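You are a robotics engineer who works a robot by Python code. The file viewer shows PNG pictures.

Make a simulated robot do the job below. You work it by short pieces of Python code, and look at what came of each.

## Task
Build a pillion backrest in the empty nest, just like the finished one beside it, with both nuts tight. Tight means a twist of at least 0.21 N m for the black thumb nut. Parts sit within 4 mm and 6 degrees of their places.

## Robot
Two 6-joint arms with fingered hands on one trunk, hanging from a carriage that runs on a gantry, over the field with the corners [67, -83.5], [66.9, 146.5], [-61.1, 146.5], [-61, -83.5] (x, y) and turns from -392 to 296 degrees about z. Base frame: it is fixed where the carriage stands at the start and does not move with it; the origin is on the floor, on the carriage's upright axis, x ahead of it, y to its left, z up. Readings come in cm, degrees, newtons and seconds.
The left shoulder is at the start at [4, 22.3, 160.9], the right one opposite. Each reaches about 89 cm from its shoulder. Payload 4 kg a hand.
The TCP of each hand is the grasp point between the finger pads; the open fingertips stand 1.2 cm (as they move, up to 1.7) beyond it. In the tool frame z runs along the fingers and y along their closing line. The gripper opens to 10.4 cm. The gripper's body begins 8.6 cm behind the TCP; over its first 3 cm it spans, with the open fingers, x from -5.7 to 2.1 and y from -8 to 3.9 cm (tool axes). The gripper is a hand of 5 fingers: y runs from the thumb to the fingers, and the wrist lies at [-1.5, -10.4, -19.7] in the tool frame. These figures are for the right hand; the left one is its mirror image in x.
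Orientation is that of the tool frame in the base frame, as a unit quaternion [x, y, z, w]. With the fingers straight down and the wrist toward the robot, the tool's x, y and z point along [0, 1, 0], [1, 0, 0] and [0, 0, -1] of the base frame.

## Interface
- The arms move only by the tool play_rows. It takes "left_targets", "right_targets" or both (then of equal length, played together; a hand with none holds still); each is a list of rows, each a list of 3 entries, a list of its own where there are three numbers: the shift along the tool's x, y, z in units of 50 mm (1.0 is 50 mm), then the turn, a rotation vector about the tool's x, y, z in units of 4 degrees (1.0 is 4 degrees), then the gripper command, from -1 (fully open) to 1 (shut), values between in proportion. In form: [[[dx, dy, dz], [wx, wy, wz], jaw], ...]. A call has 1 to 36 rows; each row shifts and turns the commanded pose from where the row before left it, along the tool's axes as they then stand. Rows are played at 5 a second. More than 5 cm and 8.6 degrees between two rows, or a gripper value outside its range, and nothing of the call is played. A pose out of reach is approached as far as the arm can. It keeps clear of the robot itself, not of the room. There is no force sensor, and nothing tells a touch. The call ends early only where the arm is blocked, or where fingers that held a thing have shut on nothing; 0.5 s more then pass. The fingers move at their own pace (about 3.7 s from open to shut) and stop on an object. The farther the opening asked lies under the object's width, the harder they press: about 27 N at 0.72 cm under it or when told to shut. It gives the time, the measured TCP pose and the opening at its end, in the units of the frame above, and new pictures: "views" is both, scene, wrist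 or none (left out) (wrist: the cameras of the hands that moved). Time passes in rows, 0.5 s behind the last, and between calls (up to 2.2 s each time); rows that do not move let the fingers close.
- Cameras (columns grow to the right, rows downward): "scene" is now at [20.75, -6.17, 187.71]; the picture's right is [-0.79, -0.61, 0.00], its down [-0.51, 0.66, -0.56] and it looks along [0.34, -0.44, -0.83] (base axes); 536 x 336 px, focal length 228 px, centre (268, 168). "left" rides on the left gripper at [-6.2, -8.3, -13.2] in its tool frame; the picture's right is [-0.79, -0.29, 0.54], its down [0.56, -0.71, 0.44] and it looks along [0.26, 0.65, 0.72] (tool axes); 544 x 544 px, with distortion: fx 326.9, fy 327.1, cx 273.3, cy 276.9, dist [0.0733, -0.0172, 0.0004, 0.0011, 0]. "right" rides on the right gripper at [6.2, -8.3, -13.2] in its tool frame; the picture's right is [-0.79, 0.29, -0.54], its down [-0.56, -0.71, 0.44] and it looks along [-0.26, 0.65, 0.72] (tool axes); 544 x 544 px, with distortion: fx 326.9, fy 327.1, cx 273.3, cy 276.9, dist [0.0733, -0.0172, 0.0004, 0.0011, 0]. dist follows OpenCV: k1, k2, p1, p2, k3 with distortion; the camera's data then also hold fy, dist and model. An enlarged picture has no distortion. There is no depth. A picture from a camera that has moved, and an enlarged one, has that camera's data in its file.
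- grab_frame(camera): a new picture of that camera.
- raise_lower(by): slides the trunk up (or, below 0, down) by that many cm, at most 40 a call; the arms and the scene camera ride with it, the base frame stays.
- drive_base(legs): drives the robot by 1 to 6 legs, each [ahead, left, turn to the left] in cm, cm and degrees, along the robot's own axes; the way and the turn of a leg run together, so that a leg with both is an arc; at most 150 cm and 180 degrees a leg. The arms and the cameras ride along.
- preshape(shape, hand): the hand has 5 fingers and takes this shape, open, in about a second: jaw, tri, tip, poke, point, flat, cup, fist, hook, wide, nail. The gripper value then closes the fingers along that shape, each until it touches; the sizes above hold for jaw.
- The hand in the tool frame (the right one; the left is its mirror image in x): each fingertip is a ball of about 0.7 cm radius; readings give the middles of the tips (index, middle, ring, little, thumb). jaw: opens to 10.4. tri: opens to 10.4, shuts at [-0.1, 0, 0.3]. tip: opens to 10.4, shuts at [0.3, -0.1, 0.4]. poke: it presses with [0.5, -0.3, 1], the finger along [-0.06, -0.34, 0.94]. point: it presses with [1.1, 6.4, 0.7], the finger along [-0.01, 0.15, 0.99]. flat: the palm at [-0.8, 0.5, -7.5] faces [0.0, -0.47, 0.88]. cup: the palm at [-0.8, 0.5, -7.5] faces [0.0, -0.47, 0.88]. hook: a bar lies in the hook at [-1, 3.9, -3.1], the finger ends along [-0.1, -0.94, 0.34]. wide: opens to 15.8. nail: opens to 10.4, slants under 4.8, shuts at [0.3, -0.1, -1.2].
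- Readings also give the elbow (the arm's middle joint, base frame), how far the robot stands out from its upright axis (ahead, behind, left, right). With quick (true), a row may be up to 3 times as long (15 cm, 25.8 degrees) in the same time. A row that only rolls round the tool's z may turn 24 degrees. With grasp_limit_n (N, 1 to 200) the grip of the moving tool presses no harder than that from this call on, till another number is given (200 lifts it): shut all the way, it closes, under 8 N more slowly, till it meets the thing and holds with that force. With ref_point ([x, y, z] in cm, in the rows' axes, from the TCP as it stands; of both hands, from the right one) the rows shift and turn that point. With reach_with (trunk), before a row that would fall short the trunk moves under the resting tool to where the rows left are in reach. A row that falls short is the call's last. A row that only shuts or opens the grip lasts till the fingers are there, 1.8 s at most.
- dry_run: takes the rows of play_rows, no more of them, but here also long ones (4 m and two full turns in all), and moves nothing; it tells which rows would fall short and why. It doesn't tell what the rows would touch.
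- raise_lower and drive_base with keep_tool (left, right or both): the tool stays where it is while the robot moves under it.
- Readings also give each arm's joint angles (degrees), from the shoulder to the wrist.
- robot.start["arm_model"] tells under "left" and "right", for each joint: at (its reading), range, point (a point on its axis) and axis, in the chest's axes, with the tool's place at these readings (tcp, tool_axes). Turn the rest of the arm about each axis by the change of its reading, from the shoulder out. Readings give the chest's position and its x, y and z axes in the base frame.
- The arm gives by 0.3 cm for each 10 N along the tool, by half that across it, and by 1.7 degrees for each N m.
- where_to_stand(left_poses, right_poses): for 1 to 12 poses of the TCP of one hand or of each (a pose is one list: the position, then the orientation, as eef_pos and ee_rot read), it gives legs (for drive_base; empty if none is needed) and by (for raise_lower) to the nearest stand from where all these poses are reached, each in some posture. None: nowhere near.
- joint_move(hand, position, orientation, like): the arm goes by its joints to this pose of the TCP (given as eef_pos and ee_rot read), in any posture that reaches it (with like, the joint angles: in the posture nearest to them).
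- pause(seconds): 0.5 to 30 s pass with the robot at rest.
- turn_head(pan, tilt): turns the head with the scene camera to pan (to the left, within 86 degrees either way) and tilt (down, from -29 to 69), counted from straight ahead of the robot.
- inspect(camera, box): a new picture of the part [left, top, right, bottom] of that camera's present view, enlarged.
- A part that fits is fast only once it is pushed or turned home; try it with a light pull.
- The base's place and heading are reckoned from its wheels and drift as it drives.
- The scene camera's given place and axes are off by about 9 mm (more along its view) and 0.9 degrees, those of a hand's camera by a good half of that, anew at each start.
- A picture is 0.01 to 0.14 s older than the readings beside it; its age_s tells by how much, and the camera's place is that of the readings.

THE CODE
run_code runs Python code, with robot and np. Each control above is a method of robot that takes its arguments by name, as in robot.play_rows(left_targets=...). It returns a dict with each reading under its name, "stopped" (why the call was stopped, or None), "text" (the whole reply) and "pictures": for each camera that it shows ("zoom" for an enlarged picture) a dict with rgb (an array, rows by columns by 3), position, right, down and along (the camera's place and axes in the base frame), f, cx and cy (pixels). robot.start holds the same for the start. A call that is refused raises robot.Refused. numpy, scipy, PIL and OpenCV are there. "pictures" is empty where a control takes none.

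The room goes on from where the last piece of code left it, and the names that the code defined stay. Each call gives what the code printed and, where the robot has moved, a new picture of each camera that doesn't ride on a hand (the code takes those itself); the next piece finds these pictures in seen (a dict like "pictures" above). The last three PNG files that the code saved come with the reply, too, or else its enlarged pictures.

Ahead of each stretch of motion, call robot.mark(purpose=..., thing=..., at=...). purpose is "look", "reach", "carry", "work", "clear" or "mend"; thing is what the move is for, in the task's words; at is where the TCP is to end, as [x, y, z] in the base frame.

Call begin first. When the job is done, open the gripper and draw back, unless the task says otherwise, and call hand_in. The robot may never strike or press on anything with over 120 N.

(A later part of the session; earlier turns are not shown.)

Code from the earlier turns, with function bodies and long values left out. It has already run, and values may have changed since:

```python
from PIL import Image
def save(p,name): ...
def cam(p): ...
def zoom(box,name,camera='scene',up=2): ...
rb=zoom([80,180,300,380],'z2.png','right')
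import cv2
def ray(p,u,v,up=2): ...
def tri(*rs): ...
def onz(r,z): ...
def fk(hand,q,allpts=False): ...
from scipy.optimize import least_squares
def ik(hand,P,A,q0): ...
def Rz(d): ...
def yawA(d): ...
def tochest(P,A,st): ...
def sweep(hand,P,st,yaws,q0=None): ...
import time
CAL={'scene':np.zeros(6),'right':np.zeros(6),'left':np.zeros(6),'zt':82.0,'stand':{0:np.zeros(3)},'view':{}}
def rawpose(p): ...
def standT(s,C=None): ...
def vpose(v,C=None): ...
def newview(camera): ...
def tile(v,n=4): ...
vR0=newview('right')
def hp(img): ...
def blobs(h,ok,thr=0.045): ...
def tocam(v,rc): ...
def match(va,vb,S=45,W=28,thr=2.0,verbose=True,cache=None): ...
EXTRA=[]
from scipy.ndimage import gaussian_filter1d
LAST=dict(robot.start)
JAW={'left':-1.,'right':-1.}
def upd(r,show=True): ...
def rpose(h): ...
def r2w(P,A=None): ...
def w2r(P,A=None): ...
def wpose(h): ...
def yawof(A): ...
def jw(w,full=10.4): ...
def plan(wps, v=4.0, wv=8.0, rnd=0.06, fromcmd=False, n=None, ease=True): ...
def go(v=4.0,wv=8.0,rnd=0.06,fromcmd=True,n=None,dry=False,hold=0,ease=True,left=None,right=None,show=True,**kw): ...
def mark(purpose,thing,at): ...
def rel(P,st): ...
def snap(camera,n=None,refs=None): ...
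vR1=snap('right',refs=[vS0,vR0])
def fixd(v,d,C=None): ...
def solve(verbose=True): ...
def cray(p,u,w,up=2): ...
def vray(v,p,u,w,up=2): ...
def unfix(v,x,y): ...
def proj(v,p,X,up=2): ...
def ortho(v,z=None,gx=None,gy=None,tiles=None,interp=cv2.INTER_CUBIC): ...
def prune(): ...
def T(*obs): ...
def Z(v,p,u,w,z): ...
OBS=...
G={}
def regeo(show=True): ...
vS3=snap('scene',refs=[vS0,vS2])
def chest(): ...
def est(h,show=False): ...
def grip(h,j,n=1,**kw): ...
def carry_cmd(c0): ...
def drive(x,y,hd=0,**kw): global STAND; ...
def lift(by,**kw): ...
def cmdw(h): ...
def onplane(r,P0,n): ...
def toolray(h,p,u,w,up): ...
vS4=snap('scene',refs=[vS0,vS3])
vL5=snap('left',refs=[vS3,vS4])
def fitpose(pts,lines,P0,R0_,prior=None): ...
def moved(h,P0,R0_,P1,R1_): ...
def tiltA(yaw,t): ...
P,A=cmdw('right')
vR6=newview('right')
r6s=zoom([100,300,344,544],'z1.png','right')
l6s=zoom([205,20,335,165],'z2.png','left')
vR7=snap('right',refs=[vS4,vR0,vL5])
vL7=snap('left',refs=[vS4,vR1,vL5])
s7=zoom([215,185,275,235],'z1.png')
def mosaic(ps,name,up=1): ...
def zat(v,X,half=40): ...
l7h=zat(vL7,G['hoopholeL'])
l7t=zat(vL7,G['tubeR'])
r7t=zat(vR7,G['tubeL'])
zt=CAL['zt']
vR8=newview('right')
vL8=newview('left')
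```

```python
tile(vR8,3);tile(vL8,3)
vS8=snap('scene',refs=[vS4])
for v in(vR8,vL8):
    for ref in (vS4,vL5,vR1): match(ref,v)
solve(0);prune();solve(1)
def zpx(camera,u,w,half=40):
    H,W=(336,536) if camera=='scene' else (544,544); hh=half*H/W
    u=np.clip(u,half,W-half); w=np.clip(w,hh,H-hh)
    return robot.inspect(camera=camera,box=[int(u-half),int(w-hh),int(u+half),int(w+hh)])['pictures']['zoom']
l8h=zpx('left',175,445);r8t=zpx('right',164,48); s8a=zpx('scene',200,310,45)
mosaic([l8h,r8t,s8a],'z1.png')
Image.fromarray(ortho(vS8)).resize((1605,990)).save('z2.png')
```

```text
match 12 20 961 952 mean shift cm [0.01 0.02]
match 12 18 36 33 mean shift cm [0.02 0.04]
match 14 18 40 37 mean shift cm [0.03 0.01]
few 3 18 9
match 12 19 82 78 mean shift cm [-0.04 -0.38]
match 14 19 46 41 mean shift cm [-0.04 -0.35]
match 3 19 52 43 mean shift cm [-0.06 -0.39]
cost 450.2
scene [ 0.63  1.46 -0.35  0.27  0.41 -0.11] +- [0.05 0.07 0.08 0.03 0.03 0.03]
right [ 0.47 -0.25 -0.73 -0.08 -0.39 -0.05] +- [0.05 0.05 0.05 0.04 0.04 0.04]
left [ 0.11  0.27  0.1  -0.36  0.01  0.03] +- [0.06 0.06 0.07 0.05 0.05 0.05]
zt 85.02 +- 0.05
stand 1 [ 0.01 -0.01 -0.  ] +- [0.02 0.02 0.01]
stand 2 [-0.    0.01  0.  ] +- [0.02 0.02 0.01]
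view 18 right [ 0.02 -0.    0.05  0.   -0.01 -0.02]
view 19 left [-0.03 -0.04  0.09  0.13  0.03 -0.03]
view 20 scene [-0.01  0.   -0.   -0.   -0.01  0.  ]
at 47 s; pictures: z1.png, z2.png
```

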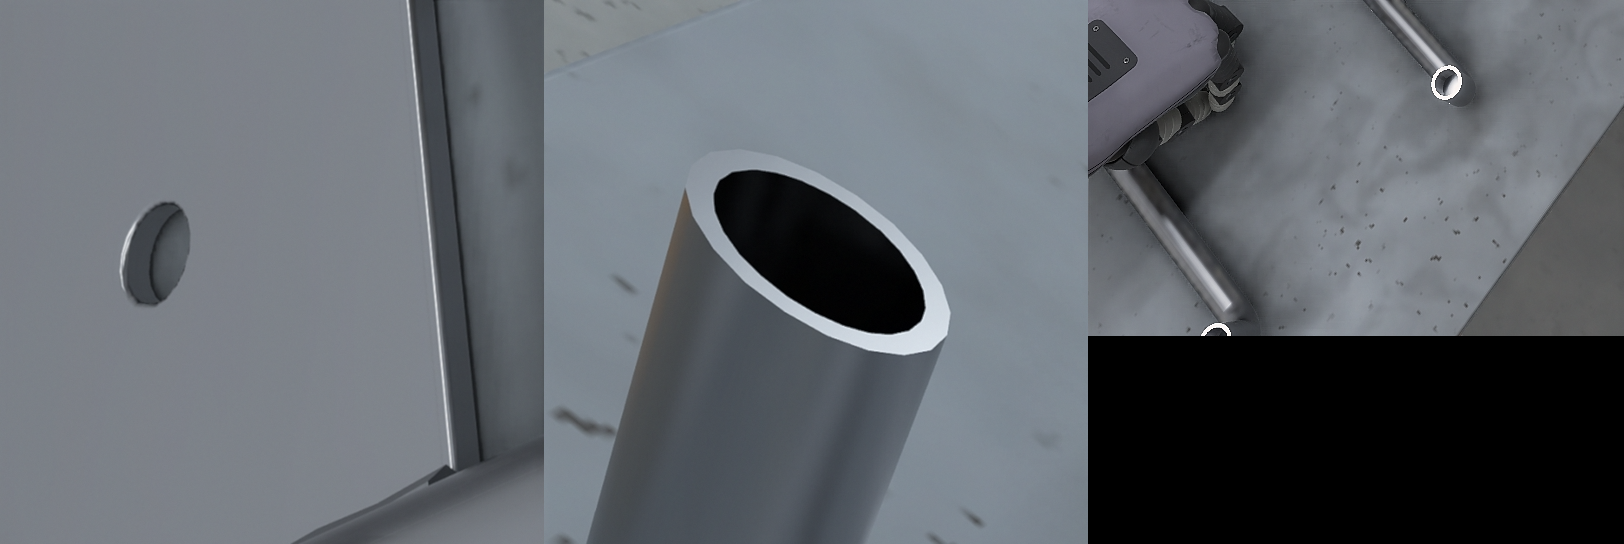

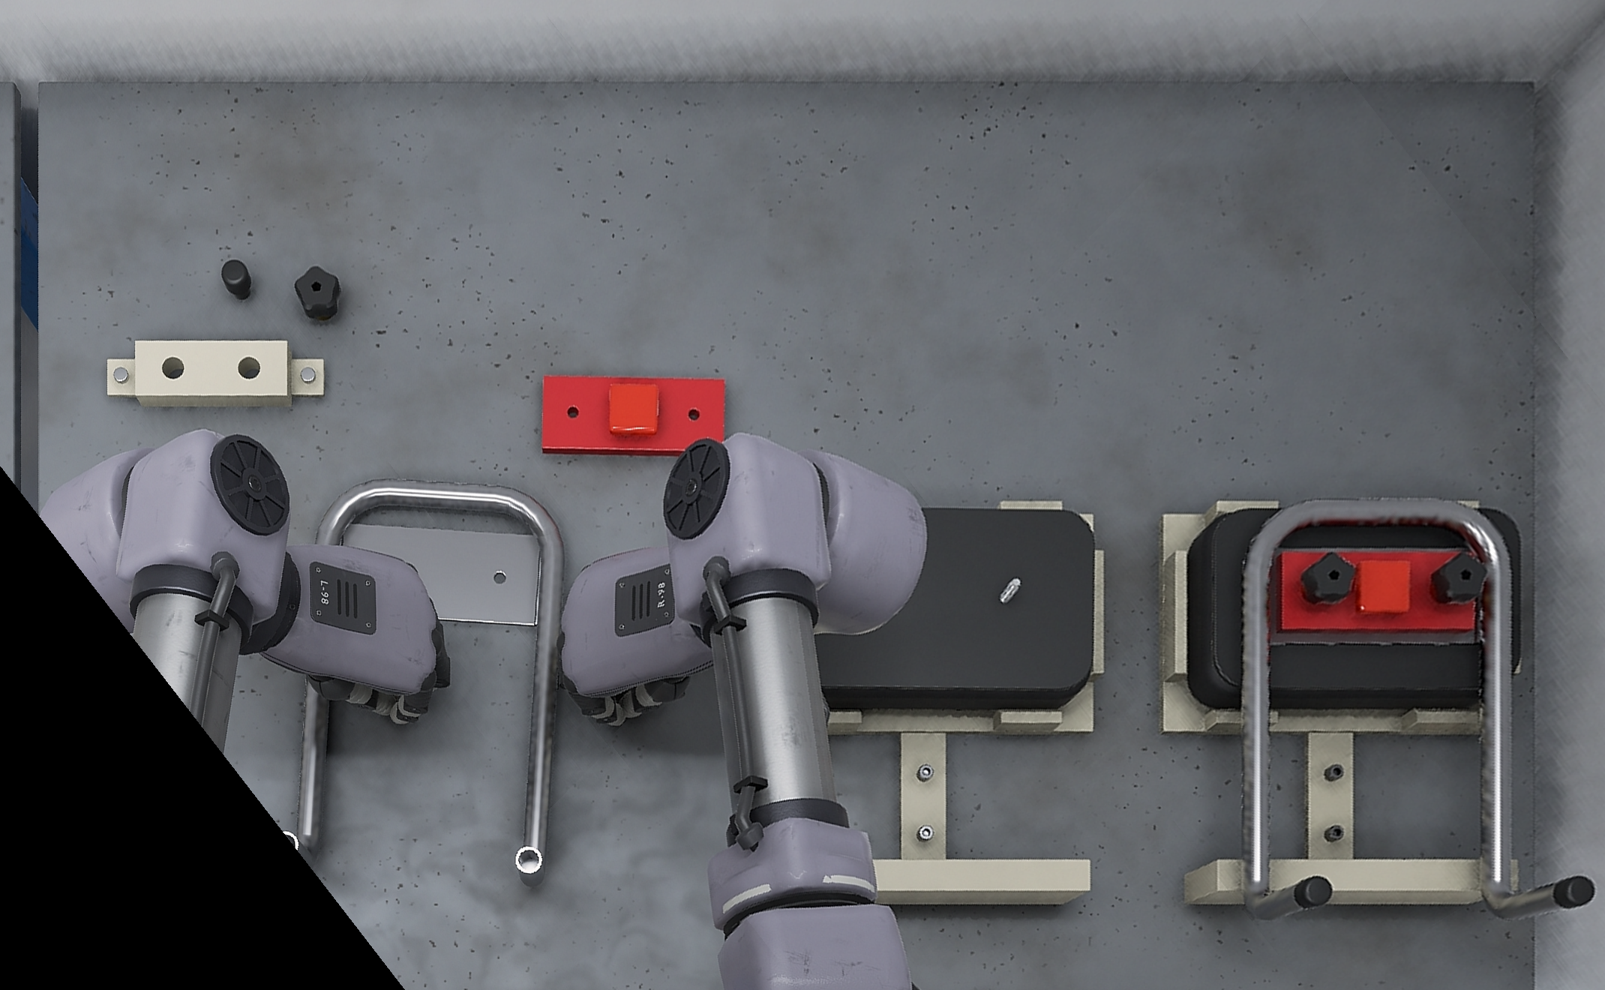

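```python
from scipy.ndimage import map_coordinates
DBG=[]
def circle(v,p,X,r,sign=0,search=0.25,arc=None,it=3):
    # fit a level circle of radius about r round X; returns centre and radius
    X=np.array(X,float); g=cv2.GaussianBlur(np.asarray(p['rgb'],np.float32),(0,0),1.0)
    th=np.radians(np.arange(0,360,4.) if arc is None else np.arange(arc[0],arc[1],3.))
    for i in range(it):
        s=search if i==0 else max(0.05,search/2**i)
        rr=np.linspace(max(r-s,0.03),r+s,81)
        W=X+np.stack([np.outer(np.cos(th),rr),np.outer(np.sin(th),rr),np.zeros((len(th),81))],-1)
        uv=proj(v,p,W.reshape(-1,3),1)-.5
        I=np.stack([map_coordinates(g[...,c],[uv[:,1],uv[:,0]],order=1,mode='nearest') for c in range(3)],-1).reshape(len(th),81,3)
        dI=gaussian_filter1d(I,2,axis=1,order=1); sc=np.abs(dI).sum(-1) if sign==0 else sign*dI.sum(-1)
        E=W[np.arange(len(th)),sc.argmax(1),:2]
        f=least_squares(lambda x:np.linalg.norm(E-x[:2],axis=1)-x[2],[X[0],X[1],r],loss='cauchy',f_scale=0.015)
        X[:2]=f.x[:2]; r=f.x[2]
    im=np.asarray(p['rgb'],np.uint8).copy()
    for u,w in proj(v,p,np.r_[X+r*np.c_[np.cos(th),np.sin(th),0*th][::3],[X]],1): cv2.circle(im,(int(u),int(w)),1,(0,255,0),-1)
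    DBG.append({'rgb':im}); return X,r
def rayto(v,X):
    P,_=vpose(v); d=X-P; return P,d/np.linalg.norm(d)
def Z1(v,p,u,w,z): return onz(vray(v,p,u,w,1),z)
zt=CAL['zt']; DBG.clear()
hL,r1=circle(vL8,l8h,Z1(vL8,l8h,155,254,zt+.3),0.4,search=.08); print(hL,r1)
tRa,r2=circle(vR8,r8t,Z1(vR8,r8t,275,251,zt+7),0.65,sign=1,search=.1); tRb,r3=circle(vS8,s8a,Z1(vS8,s8a,358.5,82.5,zt+7),0.8,sign=-1,search=.1); tR,e=tri(rayto(vR8,tRa),rayto(vS8,tRb)); print(tR,e,r2,r3)
tRc,_=circle(vL7,l7t,Z1(vL7,l7t,388,435,zt+7),0.65,sign=1,search=.1); print(tRc)
s8h=zat(vS8,np.array([68.5,-46.3,zt+.3]),30); hR,r4=circle(vS8,s8h,[107-577/15,-13-500/15,zt+.3],0.4,search=.1); print(hR,r4)
mosaic(DBG,'z1.png')
d=hL-hR; ha=np.degrees(np.arctan2(-d[0],d[1])); hc=(hL+hR)/2; print(np.linalg.norm(d),ha,hc,Rz(-ha)@(tR-hc))
HM={'hL':[0,4,.3],'hR':[0,-4,.3],'tL':[-20,7.5,7],'tR':[-20,-7.5,7]}
hP,hRm=fitpose([(HM['hL'],rayto(vL8,hL)),(HM['hR'],rayto(vS8,hR)),(HM['tR'],rayto(vR8,tRa)),(HM['tR'],rayto(vS8,tRb)),(HM['tR'],rayto(vL7,tRc))],[],hc-[0,0,.3],np.eye(3),prior=[9,9,.01,.01,.01,9])
```

```text
[ 68.85 -38.34  85.32] 0.3863568039458976
[ 48.22 -48.55  92.02] 0.006082806242042264 0.6386868480674012 0.8093268557731381
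[ 48.22 -48.54  92.02]
[ 68.36 -46.32  85.32] 0.3846216709640503
7.992763528333713 -3.494515862896794 [ 68.61 -42.33  85.32] [-19.97  -7.44   6.69]
fit rms 0.009 pos [ 68.64 -42.33  85.02] rot [-0.    0.   -3.62] sd [0.01 0.02 0.01 0.01 0.01 0.06]
at 47 s; pictures: none, as the robot has not moved
```

```python
hP=np.array([68.62,-42.33,zt]); ha=-3.56
gL=hP+Rz(ha)@[-6.4,7.49,1.2]; gR=hP+Rz(ha)@[-6.4,-7.47,1.2]; print(gL,gR)
PL,AL=cmdw('left');PR,AR=cmdw('right'); up=np.array([0,0,1.])
WR=[(PR+2.8*up,AR,.3),(gR+2.8*up,yawA(90+ha),.3)]; WL=[(PL+2.8*up,AL,.3),(gL+2.8*up,yawA(-90+ha),.3)]
sh=np.array([-0.5,-5,8.5])
go(right=WR+[(gR,yawA(90+ha),.3),(gR+2*up,yawA(90+ha),.3),(gR+sh,yawA(90),.3)],left=WL+[(gL,yawA(-90+ha),.3),(gL+2*up,yawA(-90+ha),.3),(gL+sh,yawA(-90),.3)],v=2,dry=True,rnd=0);
```

```text
[ 62.7  -34.46  86.22] [ 61.77 -49.39  86.22]
14 rows; right hand would fall short: row 5, 6 (row 5: the arm would meet the robot's body; short by 0.8 cm and 1.0 degrees; another posture of the arm reaches the last pose; with reach_with the robot looks for a place from which the rows are in reach)
left fingertips at the last pose, as now bent (base frame): [[61.6, -39.9, 94.4], [63.2, -39.7, 94.4], [64.8, -39.8, 94.8], [66.6, -40.0, 96.0], [62.3, -38.9, 94.6]]
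right fingertips at the last pose, as now bent (base frame): [[60.6, -54.0, 94.4], [62.2, -54.1, 94.4], [63.8, -54.1, 94.8], [65.6, -53.9, 96.0], [61.2, -55.0, 94.5]]
at 47 s; pictures: scene
```

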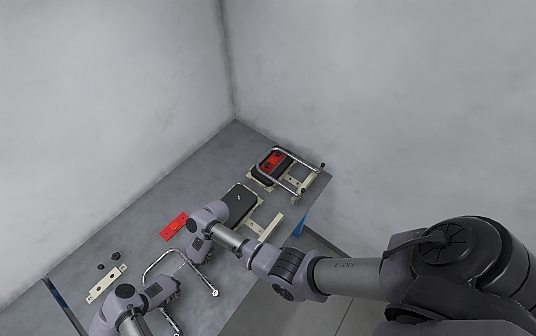

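```python
mark('mend','chrome hoop',gR)
dy=np.array([0,4.6,0])
go(right=[(gR+2.8*up-dy,yawA(90+ha),.3)],left=[(gL+2.8*up-dy,yawA(-90+ha),.3)],v=2,show=False)
c0=chest()[0]; drive(c0[0],c0[1]+4.6)
vS9=newview('scene'); DBG.clear()
X=hP+Rz(ha)@HM['hR']; a=zat(vS9,X,30); X2=hP+Rz(ha)@HM['tR']; b=zat(vS9,X2,30); print(X2,circle(vS9,b,X2,.8,sign=-1,search=.2))
X3=hP+Rz(ha)@HM['tL']; c_=zat(vS9,X3,30); print(X3,circle(vS9,c_,X3,.8,sign=-1,search=.2))
vR9=newview('right');vL9=newview('left'); mosaic([vL9['full'],vR9['full']],'r.png'); mosaic([a]+DBG,'z2.png')
```

```text
t 49.4 stopped None
  left world [ 62.71 -34.44  89.13] yaw -93.6 z [0. 0.] w 3.51 q [30.4, -9.5, 0.0, 50.5, 29.1, -81.8, -93.4]
  right world [ 61.62 -49.6   89.02] yaw 86.6 z [ 0.11 -0.23] w 3.65 q [24.1, -10.5, 0.0, 60.6, 27.2, -80.6, -85.9]
  base [11.33, -42.26, 0.2] chest [11.3, -42.45, 147.81]
[ 48.19 -48.57  92.02] (array([ 48.2 , -48.57,  92.02]), np.float64(0.8046103195770008))
[ 49.12 -33.6   92.02] (array([ 49.14, -33.6 ,  92.02]), np.float64(0.7994371993981869))
at 49 s; pictures: scene, r.png, z2.png
```

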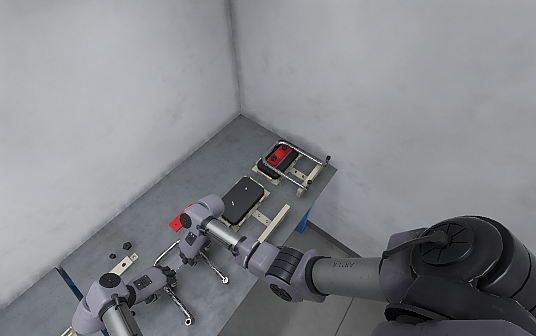

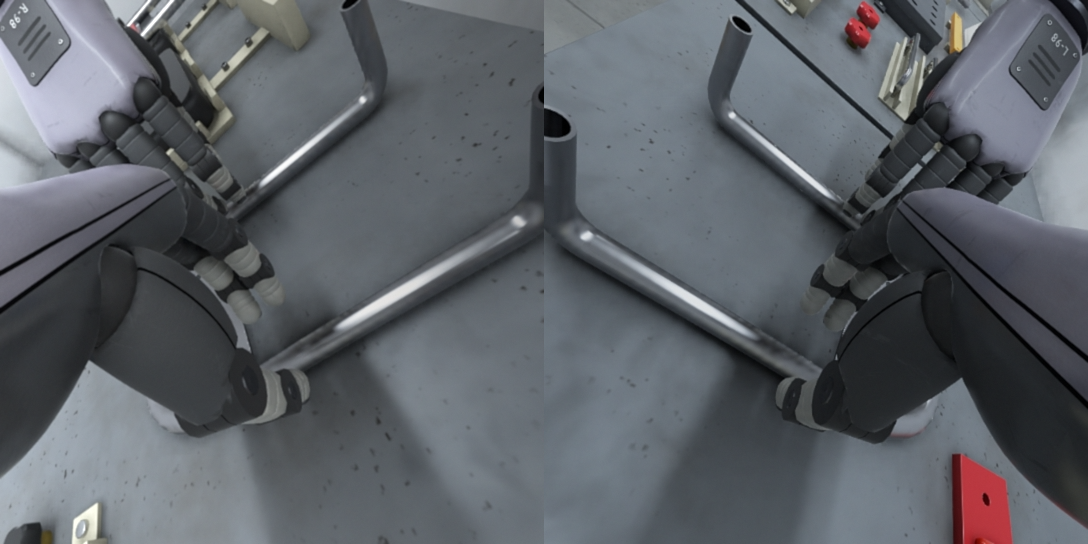

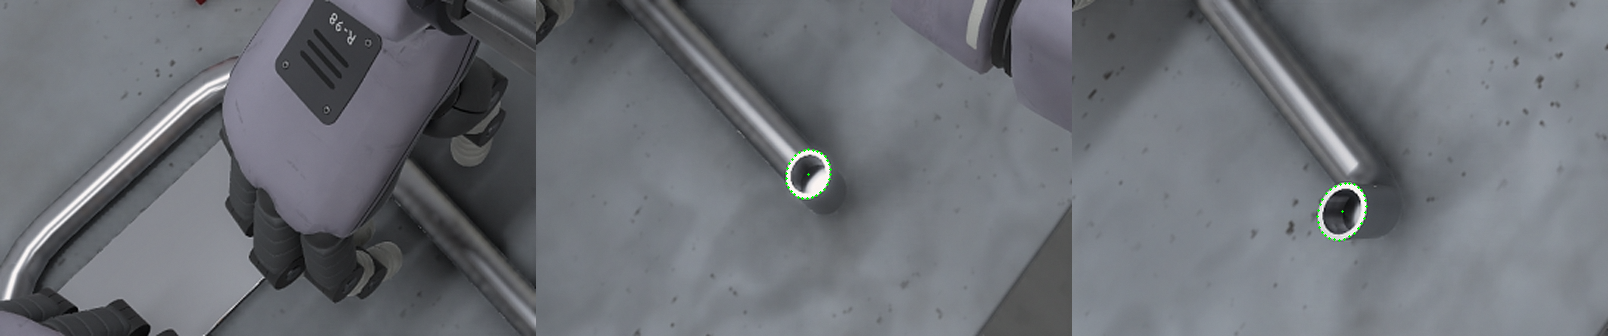

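```python
s9s=zat(vS9,(G['SL']+G['SR'])/2,22); Image.fromarray(s9s['rgb'].astype(np.uint8)).resize((1072,672),Image.BICUBIC).save('z1.png')
mark('reach','chrome hoop',gR)
go(right=[(gR+[.08,.04,-.04],yawA(90+ha-.15),.3)],left=[(gL+[0,-.02,-.04],yawA(-90+ha),.3)],v=1.2,show=False)
vS10=newview('scene'); Xc,_=circle(vS10,zat(vS10,X2,30),X2,.8,sign=-1,search=.2); print(Xc,_)
if np.linalg.norm(Xc-X2)<.15 and abs(_-.8)<.05:
    grip(['left','right'],1.0,grasp_limit_n=22)
est('right',True);est('left',True)
vR10=newview('right');vL10=newview('left'); mosaic([vL10['full'],vR10['full']],'r.png')
mosaic([zpx('left',280,340,80),zpx('right',266,340,80)],'z2.png')
```

```text
[ 48.2  -48.56  92.02] 0.8020405146151213
t 52.7 None left w 0.75 [[-0.59, 1.09, 0.53], [0.96, 1.22, 0.44], [2.68, 1.09, 0.01], [4.43, 0.69, -1.19], [-0.04, -1.33, 0.28]]
t 52.7 None right w 0.88 [[0.71, 1.3, 0.37], [-0.98, 1.33, 0.38], [-2.59, 1.29, 0.04], [-4.43, 0.7, -1.15], [0.07, -1.12, 0.23]]
    [ 61.73 -49.48  86.22] 86.68 [ 0.11 -0.12]
    [ 61.73 -49.33  86.37] 86.61 [ 0.07 -0.07]
    [ 61.78 -49.43  86.34] 86.68 [ 0.25 -0.16]
    [ 61.85 -49.36  86.18] 86.29 [-0. -0.]
    [ 62.68 -34.55  86.32] -93.67 [-0.   -0.11]
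    [ 62.85 -34.72  86.37] -93.61 [-0.03 -0.14]
    [ 62.78 -34.58  86.31] -93.66 [-0.05 -0.07]
    [ 62.7  -34.49  86.18] -93.56 [0. 0.]
at 53 s; pictures: scene, z1.png, r.png, z2.png
```

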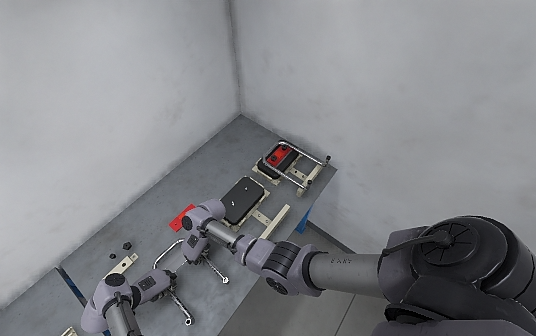

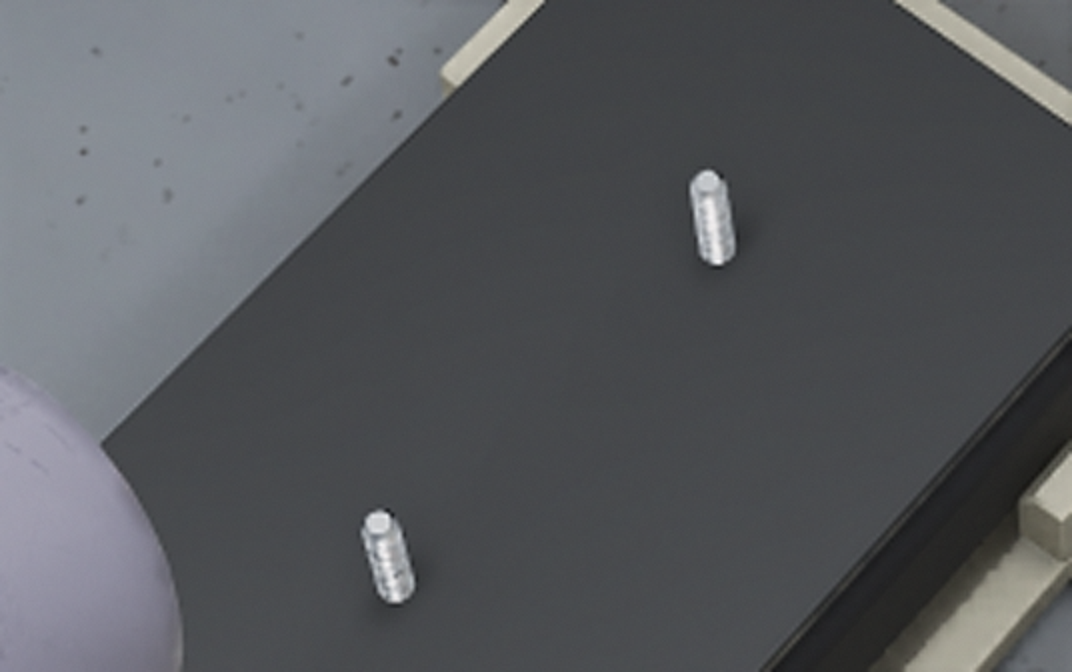

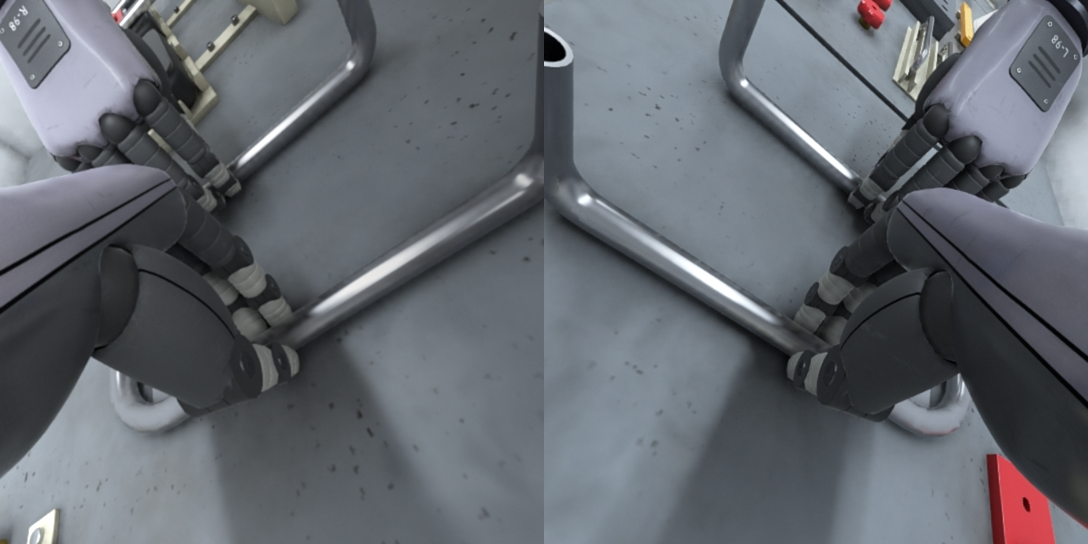

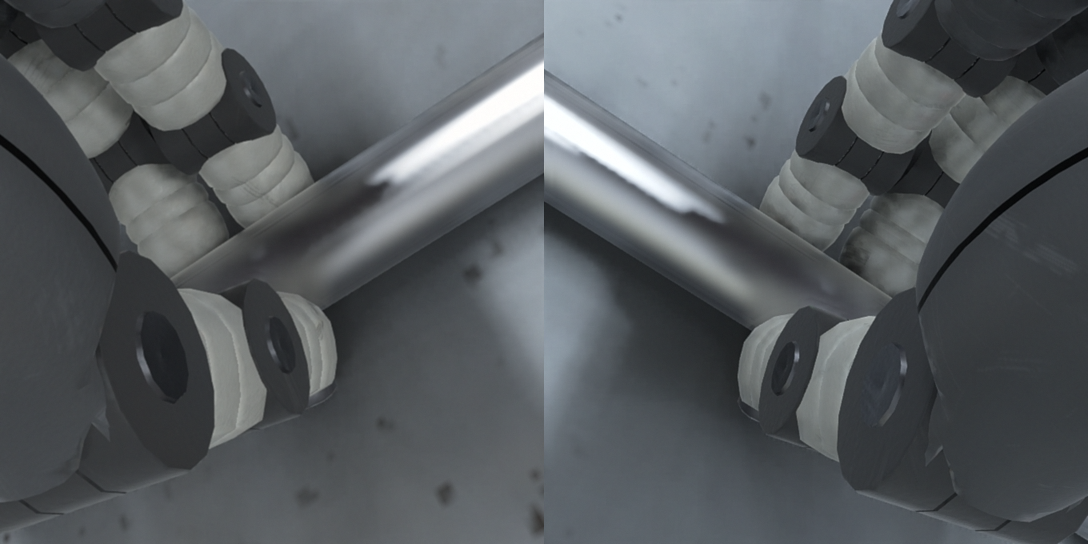

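```python
OBS['SL'].append((vS9,s9s,378,522));OBS['SR'].append((vS9,s9s,707.5,181)); print(T(*OBS['SL']),T(*OBS['SR']))
mark('carry','chrome hoop',[58.8,-81.9,91])
PL,AL=cmdw('left');PR,AR=cmdw('right')
go(right=[(PR+2*up,AR,1)],left=[(PL+2*up,AL,1)],v=0.6); print(LAST['left_fingertips'],LAST['right_fingertips'])
vR11=newview('right');vL11=newview('left'); mosaic([vL11['full'],vR11['full']],'r.png')
```

```text
(array([ 65.27, -70.48,  92.18]), np.float64(0.03)) (array([ 65.18, -78.47,  92.19]), np.float64(0.04))
t 54.4 stopped None
  left world [ 62.68 -34.64  88.08] yaw -93.6 z [-0.12 -0.11] w 0.7 q [31.4, -9.4, 0.0, 47.1, 29.6, -79.8, -94.6]
  right world [ 61.72 -49.41  88.13] yaw 86.7 z [ 0.11 -0.12] w 0.81 q [25.1, -10.3, 0.0, 57.3, 27.8, -78.7, -87.1]
  base [11.33, -42.23, 0.2] chest [11.27, -42.44, 147.81]
   left meas-cmd [-0.02 -0.16 -0.1 ] [-0.11  0.12  0.01]
   right meas-cmd [-0.13 -0.06 -0.05] [-0.12 -0.11  0.39]
[[-0.52, 1.15, 0.45], [0.96, 1.22, 0.44], [2.66, 1.12, 0.03], [4.43, 0.69, -1.19], [-0.04, -1.33, 0.28]] [[0.71, 1.18, 0.44], [-1.02, 1.24, 0.47], [-2.69, 1.24, 0.03], [-4.43, 0.7, -1.15], [-0.13, -1.16, 0.28]]
at 54 s; pictures: scene, r.png
```

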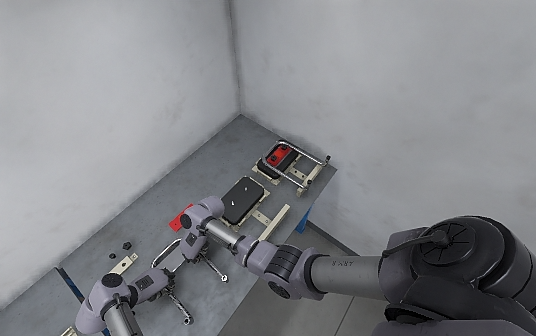

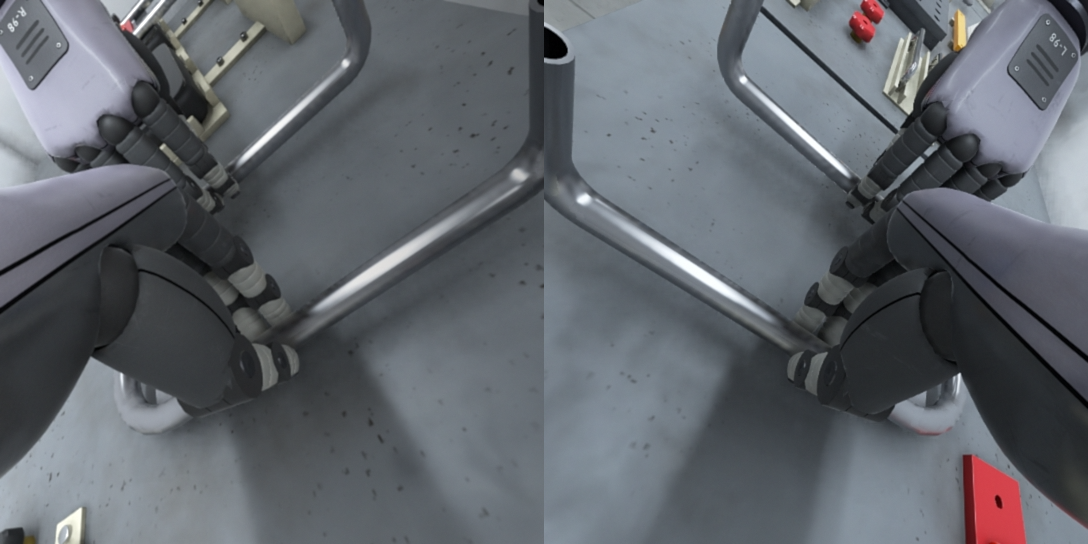

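```python
regeo(False); SL,SR=G['SL'].copy(),G['SR'].copy(); SC=(SL+SR)/2; d=SL-SR; sa=np.degrees(np.arctan2(-d[0],d[1])); print(SC,sa)
H0=hP+[0,0,1.85]; H1=np.array([68.3,-42.5,93.6])
PL,AL=moved('left',H0,Rz(ha),H1,Rz(sa)); PR,AR=moved('right',H0,Rz(ha),H1,Rz(sa))
pl=plan({'left':[(PL,AL,1)],'right':[(PR,AR,1)]},1.5,8,0,True)
txt=robot.dry_run(left_targets=pl['left'][0],right_targets=pl['right'][0])['text']; print(txt)
if 'every row' in txt:
    go(right=[(PR,AR,1)],left=[(PL,AL,1)],v=1.5)
    a=robot.grab_frame(camera='right')['pictures']['right'];b=robot.grab_frame(camera='left')['pictures']['left']; mosaic([b,a],'z1.png')
    if not LAST['stopped'] and LAST['left_width']>.5 and LAST['right_width']>.6:
        c0=chest()[0]; drive(c0[0]+SC[0]-H1[0],c0[1]+SC[1]-H1[1])
        vR12=newview('right');vL12=newview('left'); mosaic([vL12['full'],vR12['full']],'r.png')
```

```text
[ 65.22 -74.48  92.18] -0.6725678964520094
every row is in reach
left fingertips at the last pose, as now bent (base frame): [[61.4, -36.2, 94.4], [63.0, -36.2, 94.5], [64.7, -36.2, 94.9], [66.4, -35.7, 96.1], [62.1, -33.7, 94.6]]
right fingertips at the last pose, as now bent (base frame): [[61.1, -48.8, 94.6], [62.8, -48.7, 94.5], [64.5, -48.8, 95.0], [66.3, -49.3, 96.2], [61.9, -51.2, 94.7]]
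t 56.5 stopped None
  left world [ 62.17 -34.98  94.87] yaw -90.9 z [-0.11  0.  ] w 0.67 q [24.8, -11.7, 0.0, 69.9, 26.4, -92.5, -84.5]
  right world [ 61.77 -49.88  94.77] yaw 89.5 z [ 0.23 -0.12] w 0.8 q [23.0, -11.4, 0.0, 72.8, 26.1, -92.2, -83.2]
  base [11.34, -42.23, 0.2] chest [11.28, -42.44, 147.81]
   left meas-cmd [ 0.18 -0.03 -0.04] [ 0.    0.11 -0.24]
   right meas-cmd [-0.12 -0.03 -0.14] [-0.12 -0.23  0.37]
t 58.9 stopped None
  left world [ 58.92 -67.45  94.8 ] yaw -91.0 z [-0.11  0.  ] w 0.66 q [24.8, -11.7, 0.0, 69.9, 26.5, -92.5, -84.5]
  right world [ 58.61 -82.17  94.89] yaw 89.4 z [ 0.23 -0.12] w 0.81 q [23.1, -11.4, 0.0, 72.7, 26.2, -92.2, -83.2]
  base [8.78, -74.66, 0.4] chest [8.14, -74.75, 147.92]
at 59 s; pictures: scene, z1.png, r.png
```

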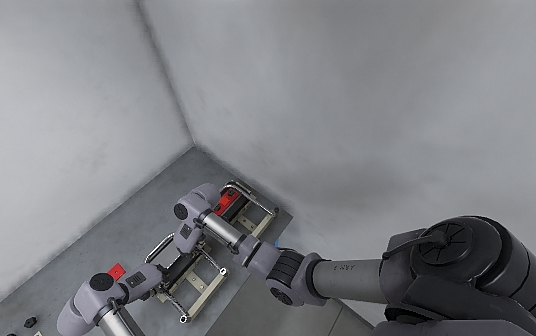

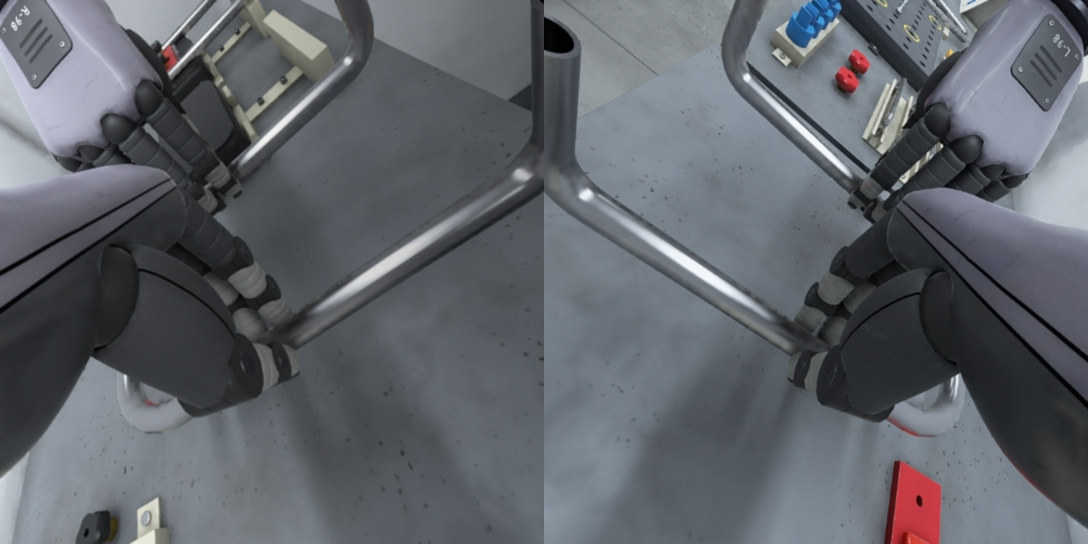

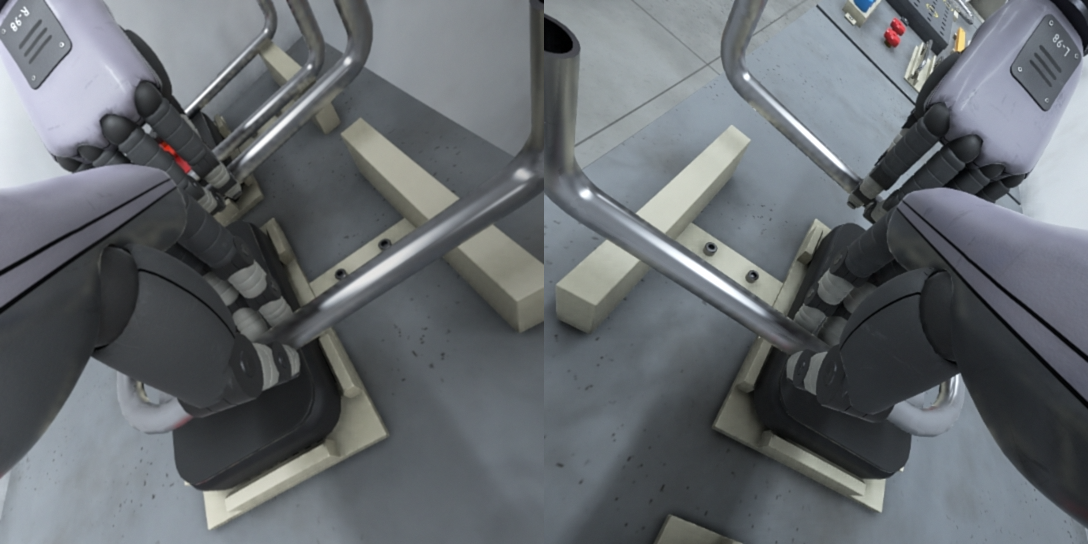

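```python
t0=time.time()
tile(vR12,3);tile(vL12,3)
vS12=snap('scene',refs=[vS4,vS8])
for v in(vR12,vL12):
    for ref in (vS8,vR1): match(ref,v)
solve(0);prune();solve(1); print(time.time()-t0); regeo(False)
s12=zoom([135,230,235,330],'z1.png'); s12p=zoom([148,238,208,280],'z2.png')
r12t=zoom([0,0,70,70],'z3.png','right')
```

```text
match 12 31 574 565 mean shift cm [0.02 0.04]
match 20 31 593 586 mean shift cm [0.01 0.04]
match 20 29 106 102 mean shift cm [0.17 0.14]
match 3 29 32 30 mean shift cm [0.1  0.14]
match 20 30 139 135 mean shift cm [ 0.06 -0.05]
match 3 30 54 54 mean shift cm [ 0.03 -0.03]
cost 511.9
scene [ 0.64  1.43 -0.37  0.27  0.4  -0.11] +- [0.05 0.06 0.08 0.02 0.02 0.02]
right [ 0.5  -0.25 -0.73 -0.09 -0.38 -0.06] +- [0.05 0.04 0.05 0.04 0.04 0.04]
left [ 0.1   0.27  0.09 -0.36  0.    0.04] +- [0.06 0.05 0.06 0.04 0.04 0.04]
zt 85.02 +- 0.05
stand 3 [0. 0. 0.] +- [0.02 0.02 0.01]
stand 4 [0.   0.01 0.  ] +- [0.02 0.02 0.01]
view 29 right [ 0.09 -0.05  0.02 -0.08  0.04 -0.03]
view 30 left [-0.    0.01 -0.01  0.04 -0.05  0.02]
view 31 scene [-0.   -0.   -0.01 -0.   -0.    0.  ]
23.45157289505005
at 59 s; pictures: z1.png, z2.png, z3.png
```

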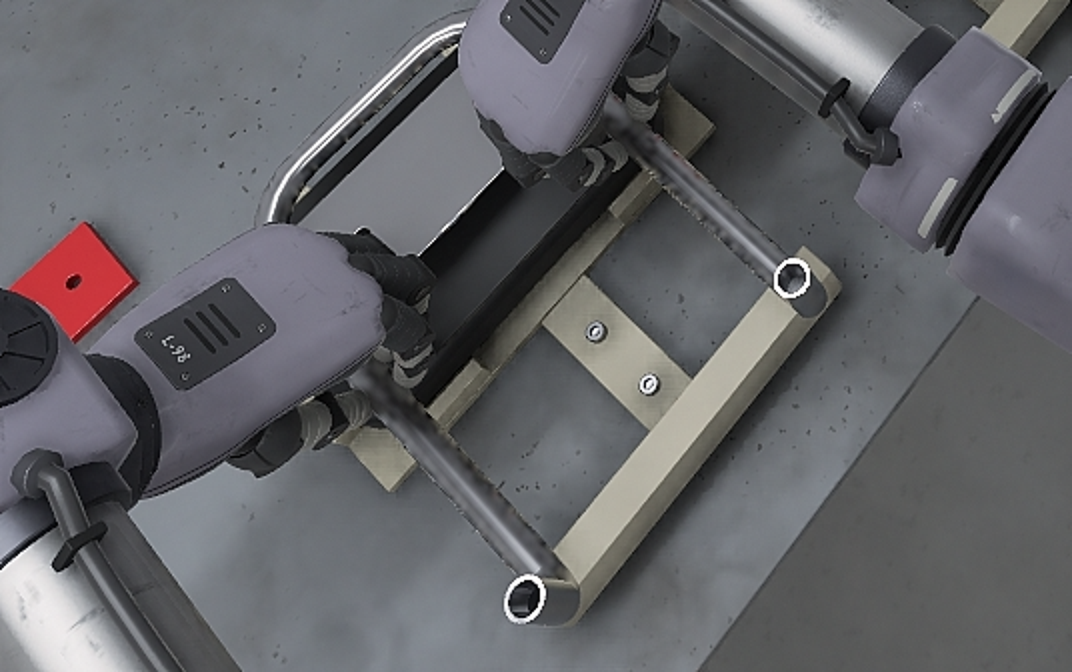

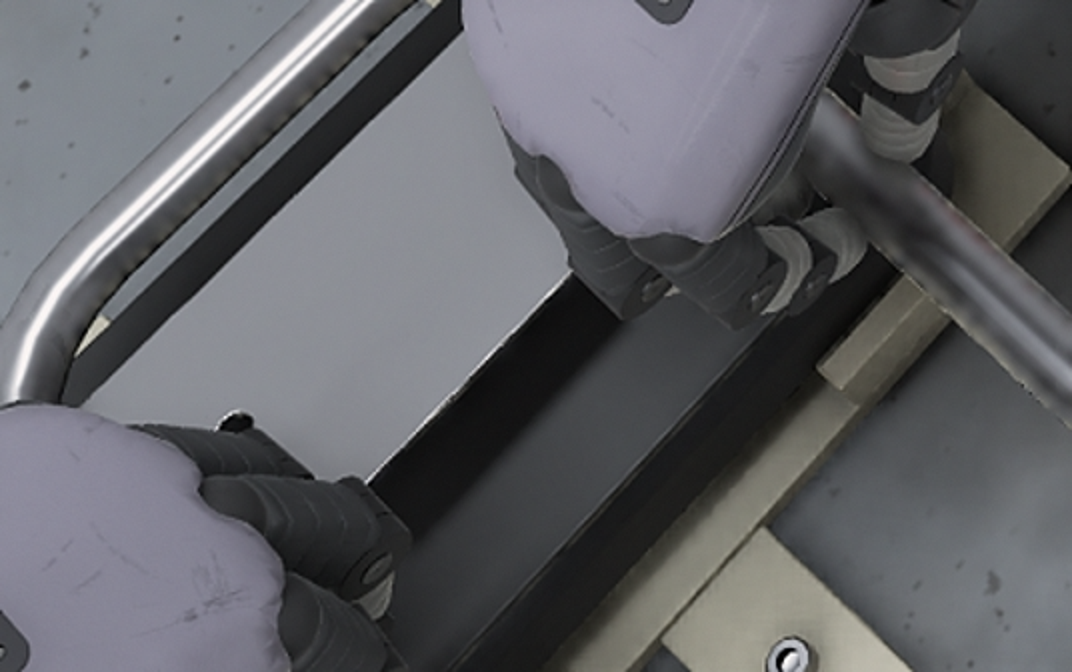

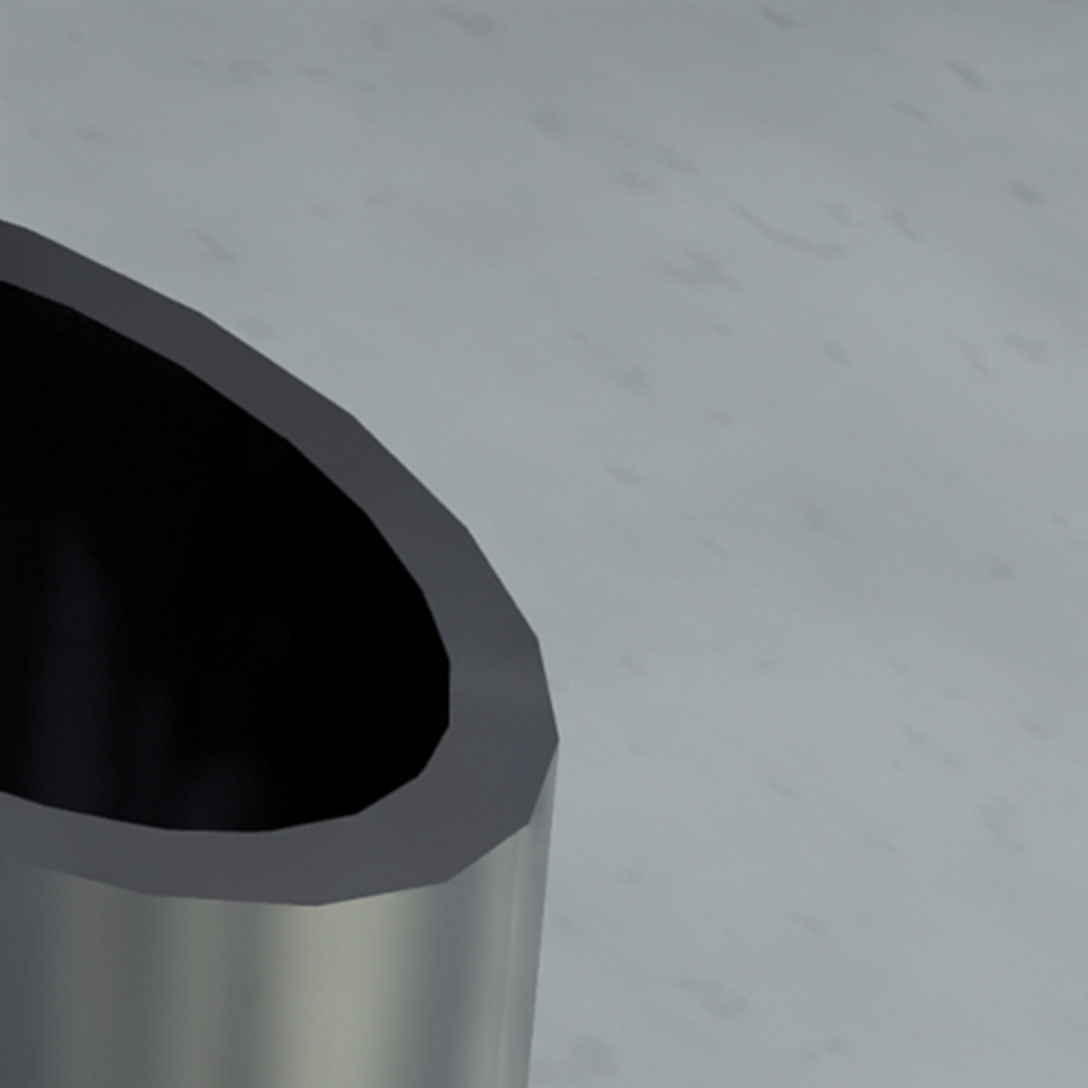

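```python
DBG.clear()
# plate edges in hoop frame, from earlier picture
h0=(G['hoopholeL']+G['hoopholeR'])/2
print([Z(vR0,rb,*uv,zt+.3)-h0 for uv in[(600,202),(780,331),(500,292),(740,458)]])
sa_=zpx('scene',210,271,22); sb_=zpx('scene',184,319,22)
def hoopfit(vS,vR,P0,R0_,extra_pts=[],lines=[],prior=[9,9,9,1,1,9]):
    pts=[]
    for k in['tL','tR']:
        X=P0+R0_@HM[k]; z=zat(vS,X,22); C_,r=circle(vS,z,X,.8,sign=-1,search=.3); print(k,C_,r); pts.append((HM[k],rayto(vS,C_)))
    z=zpx('right',35,35,35); X=P0+R0_@HM['tR']; 
    im=np.asarray(z['rgb'],np.uint8); m=(cv2.GaussianBlur(im.max(2),(0,0),1.5)<40).astype(np.uint8)
    cs,_=cv2.findContours(m,cv2.RETR_EXTERNAL,cv2.CHAIN_APPROX_NONE); c=max(cs,key=cv2.contourArea)[:,0]; c=c[(c[:,0]>3)&(c[:,1]>3)][::5]
    E=np.array([Z1(vR,z,u+.5,w+.5,X[2]) for u,w in c]); f=least_squares(lambda x:np.linalg.norm(E[:,:2]-x[:2],axis=1)-x[2],[X[0],X[1],.64]); print('R cam',f.x)
    pts.append((HM['tR'],rayto(vR,np.r_[f.x[:2],X[2]])))
    return fitpose(pts+extra_pts,lines,P0,R0_,prior)
P0=np.array([65.2,-74.8,93.6])
lines=[([3,0,.3],[0,1,0],vray(vS12,s12p,*uv)) for uv in[(100,386),(440,54)]]+[([-3,0,.2],[0,1,0],vray(vS12,s12p,*uv)) for uv in[(380,471),(560,283)]]
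hp1,hr1=hoopfit(vS12,vR12,P0,Rz(sa),[(HM['hL'],vray(vS12,s12p,235,425))],lines)
mosaic(DBG,'z1.png'); print(G['SL'],G['SR'])
im=np.array(Image.fromarray(s12p['rgb'].astype(np.uint8)).resize((536*6,336*6),Image.BICUBIC)); th=np.linspace(0,6.28,24)
for u,w in proj(vS12,s12p,hp1+(np.array(HM['hL'])+.385*np.c_[np.cos(th),np.sin(th),0*th])@hr1.T,6): cv2.circle(im,(int(u),int(w)),2,(0,255,0),-1)
for x in(3,-3):
    for u,w in proj(vS12,s12p,hp1+np.c_[x+0*th,th*2-6,.3+0*th]@hr1.T,6): cv2.circle(im,(int(u),int(w)),2,(255,0,0),-1)
Image.fromarray(im[700:1600,200:1500]).save('z2.png')
```

```text
[array([ 2.97,  3.63, -0.05]), array([ 3.01, -4.11, -0.05]), array([-2.99,  4.45, -0.05]), array([-2.97, -5.08, -0.05])]
tL [ 45.64 -67.03 100.6 ] 0.8026302061313659
tR [ 45.46 -82.13 100.6 ] 0.8043909648422338
R cam [ 44.94 -81.65   0.71]
fit rms 0.025 pos [ 65.18 -74.95  93.27] rot [-0.21  2.15 -0.21] sd [0.01 0.02 0.02 0.15 0.07 0.06]
[ 65.28 -70.51  92.18] [ 65.19 -78.51  92.19]
at 59 s; pictures: z1.png, z2.png
```

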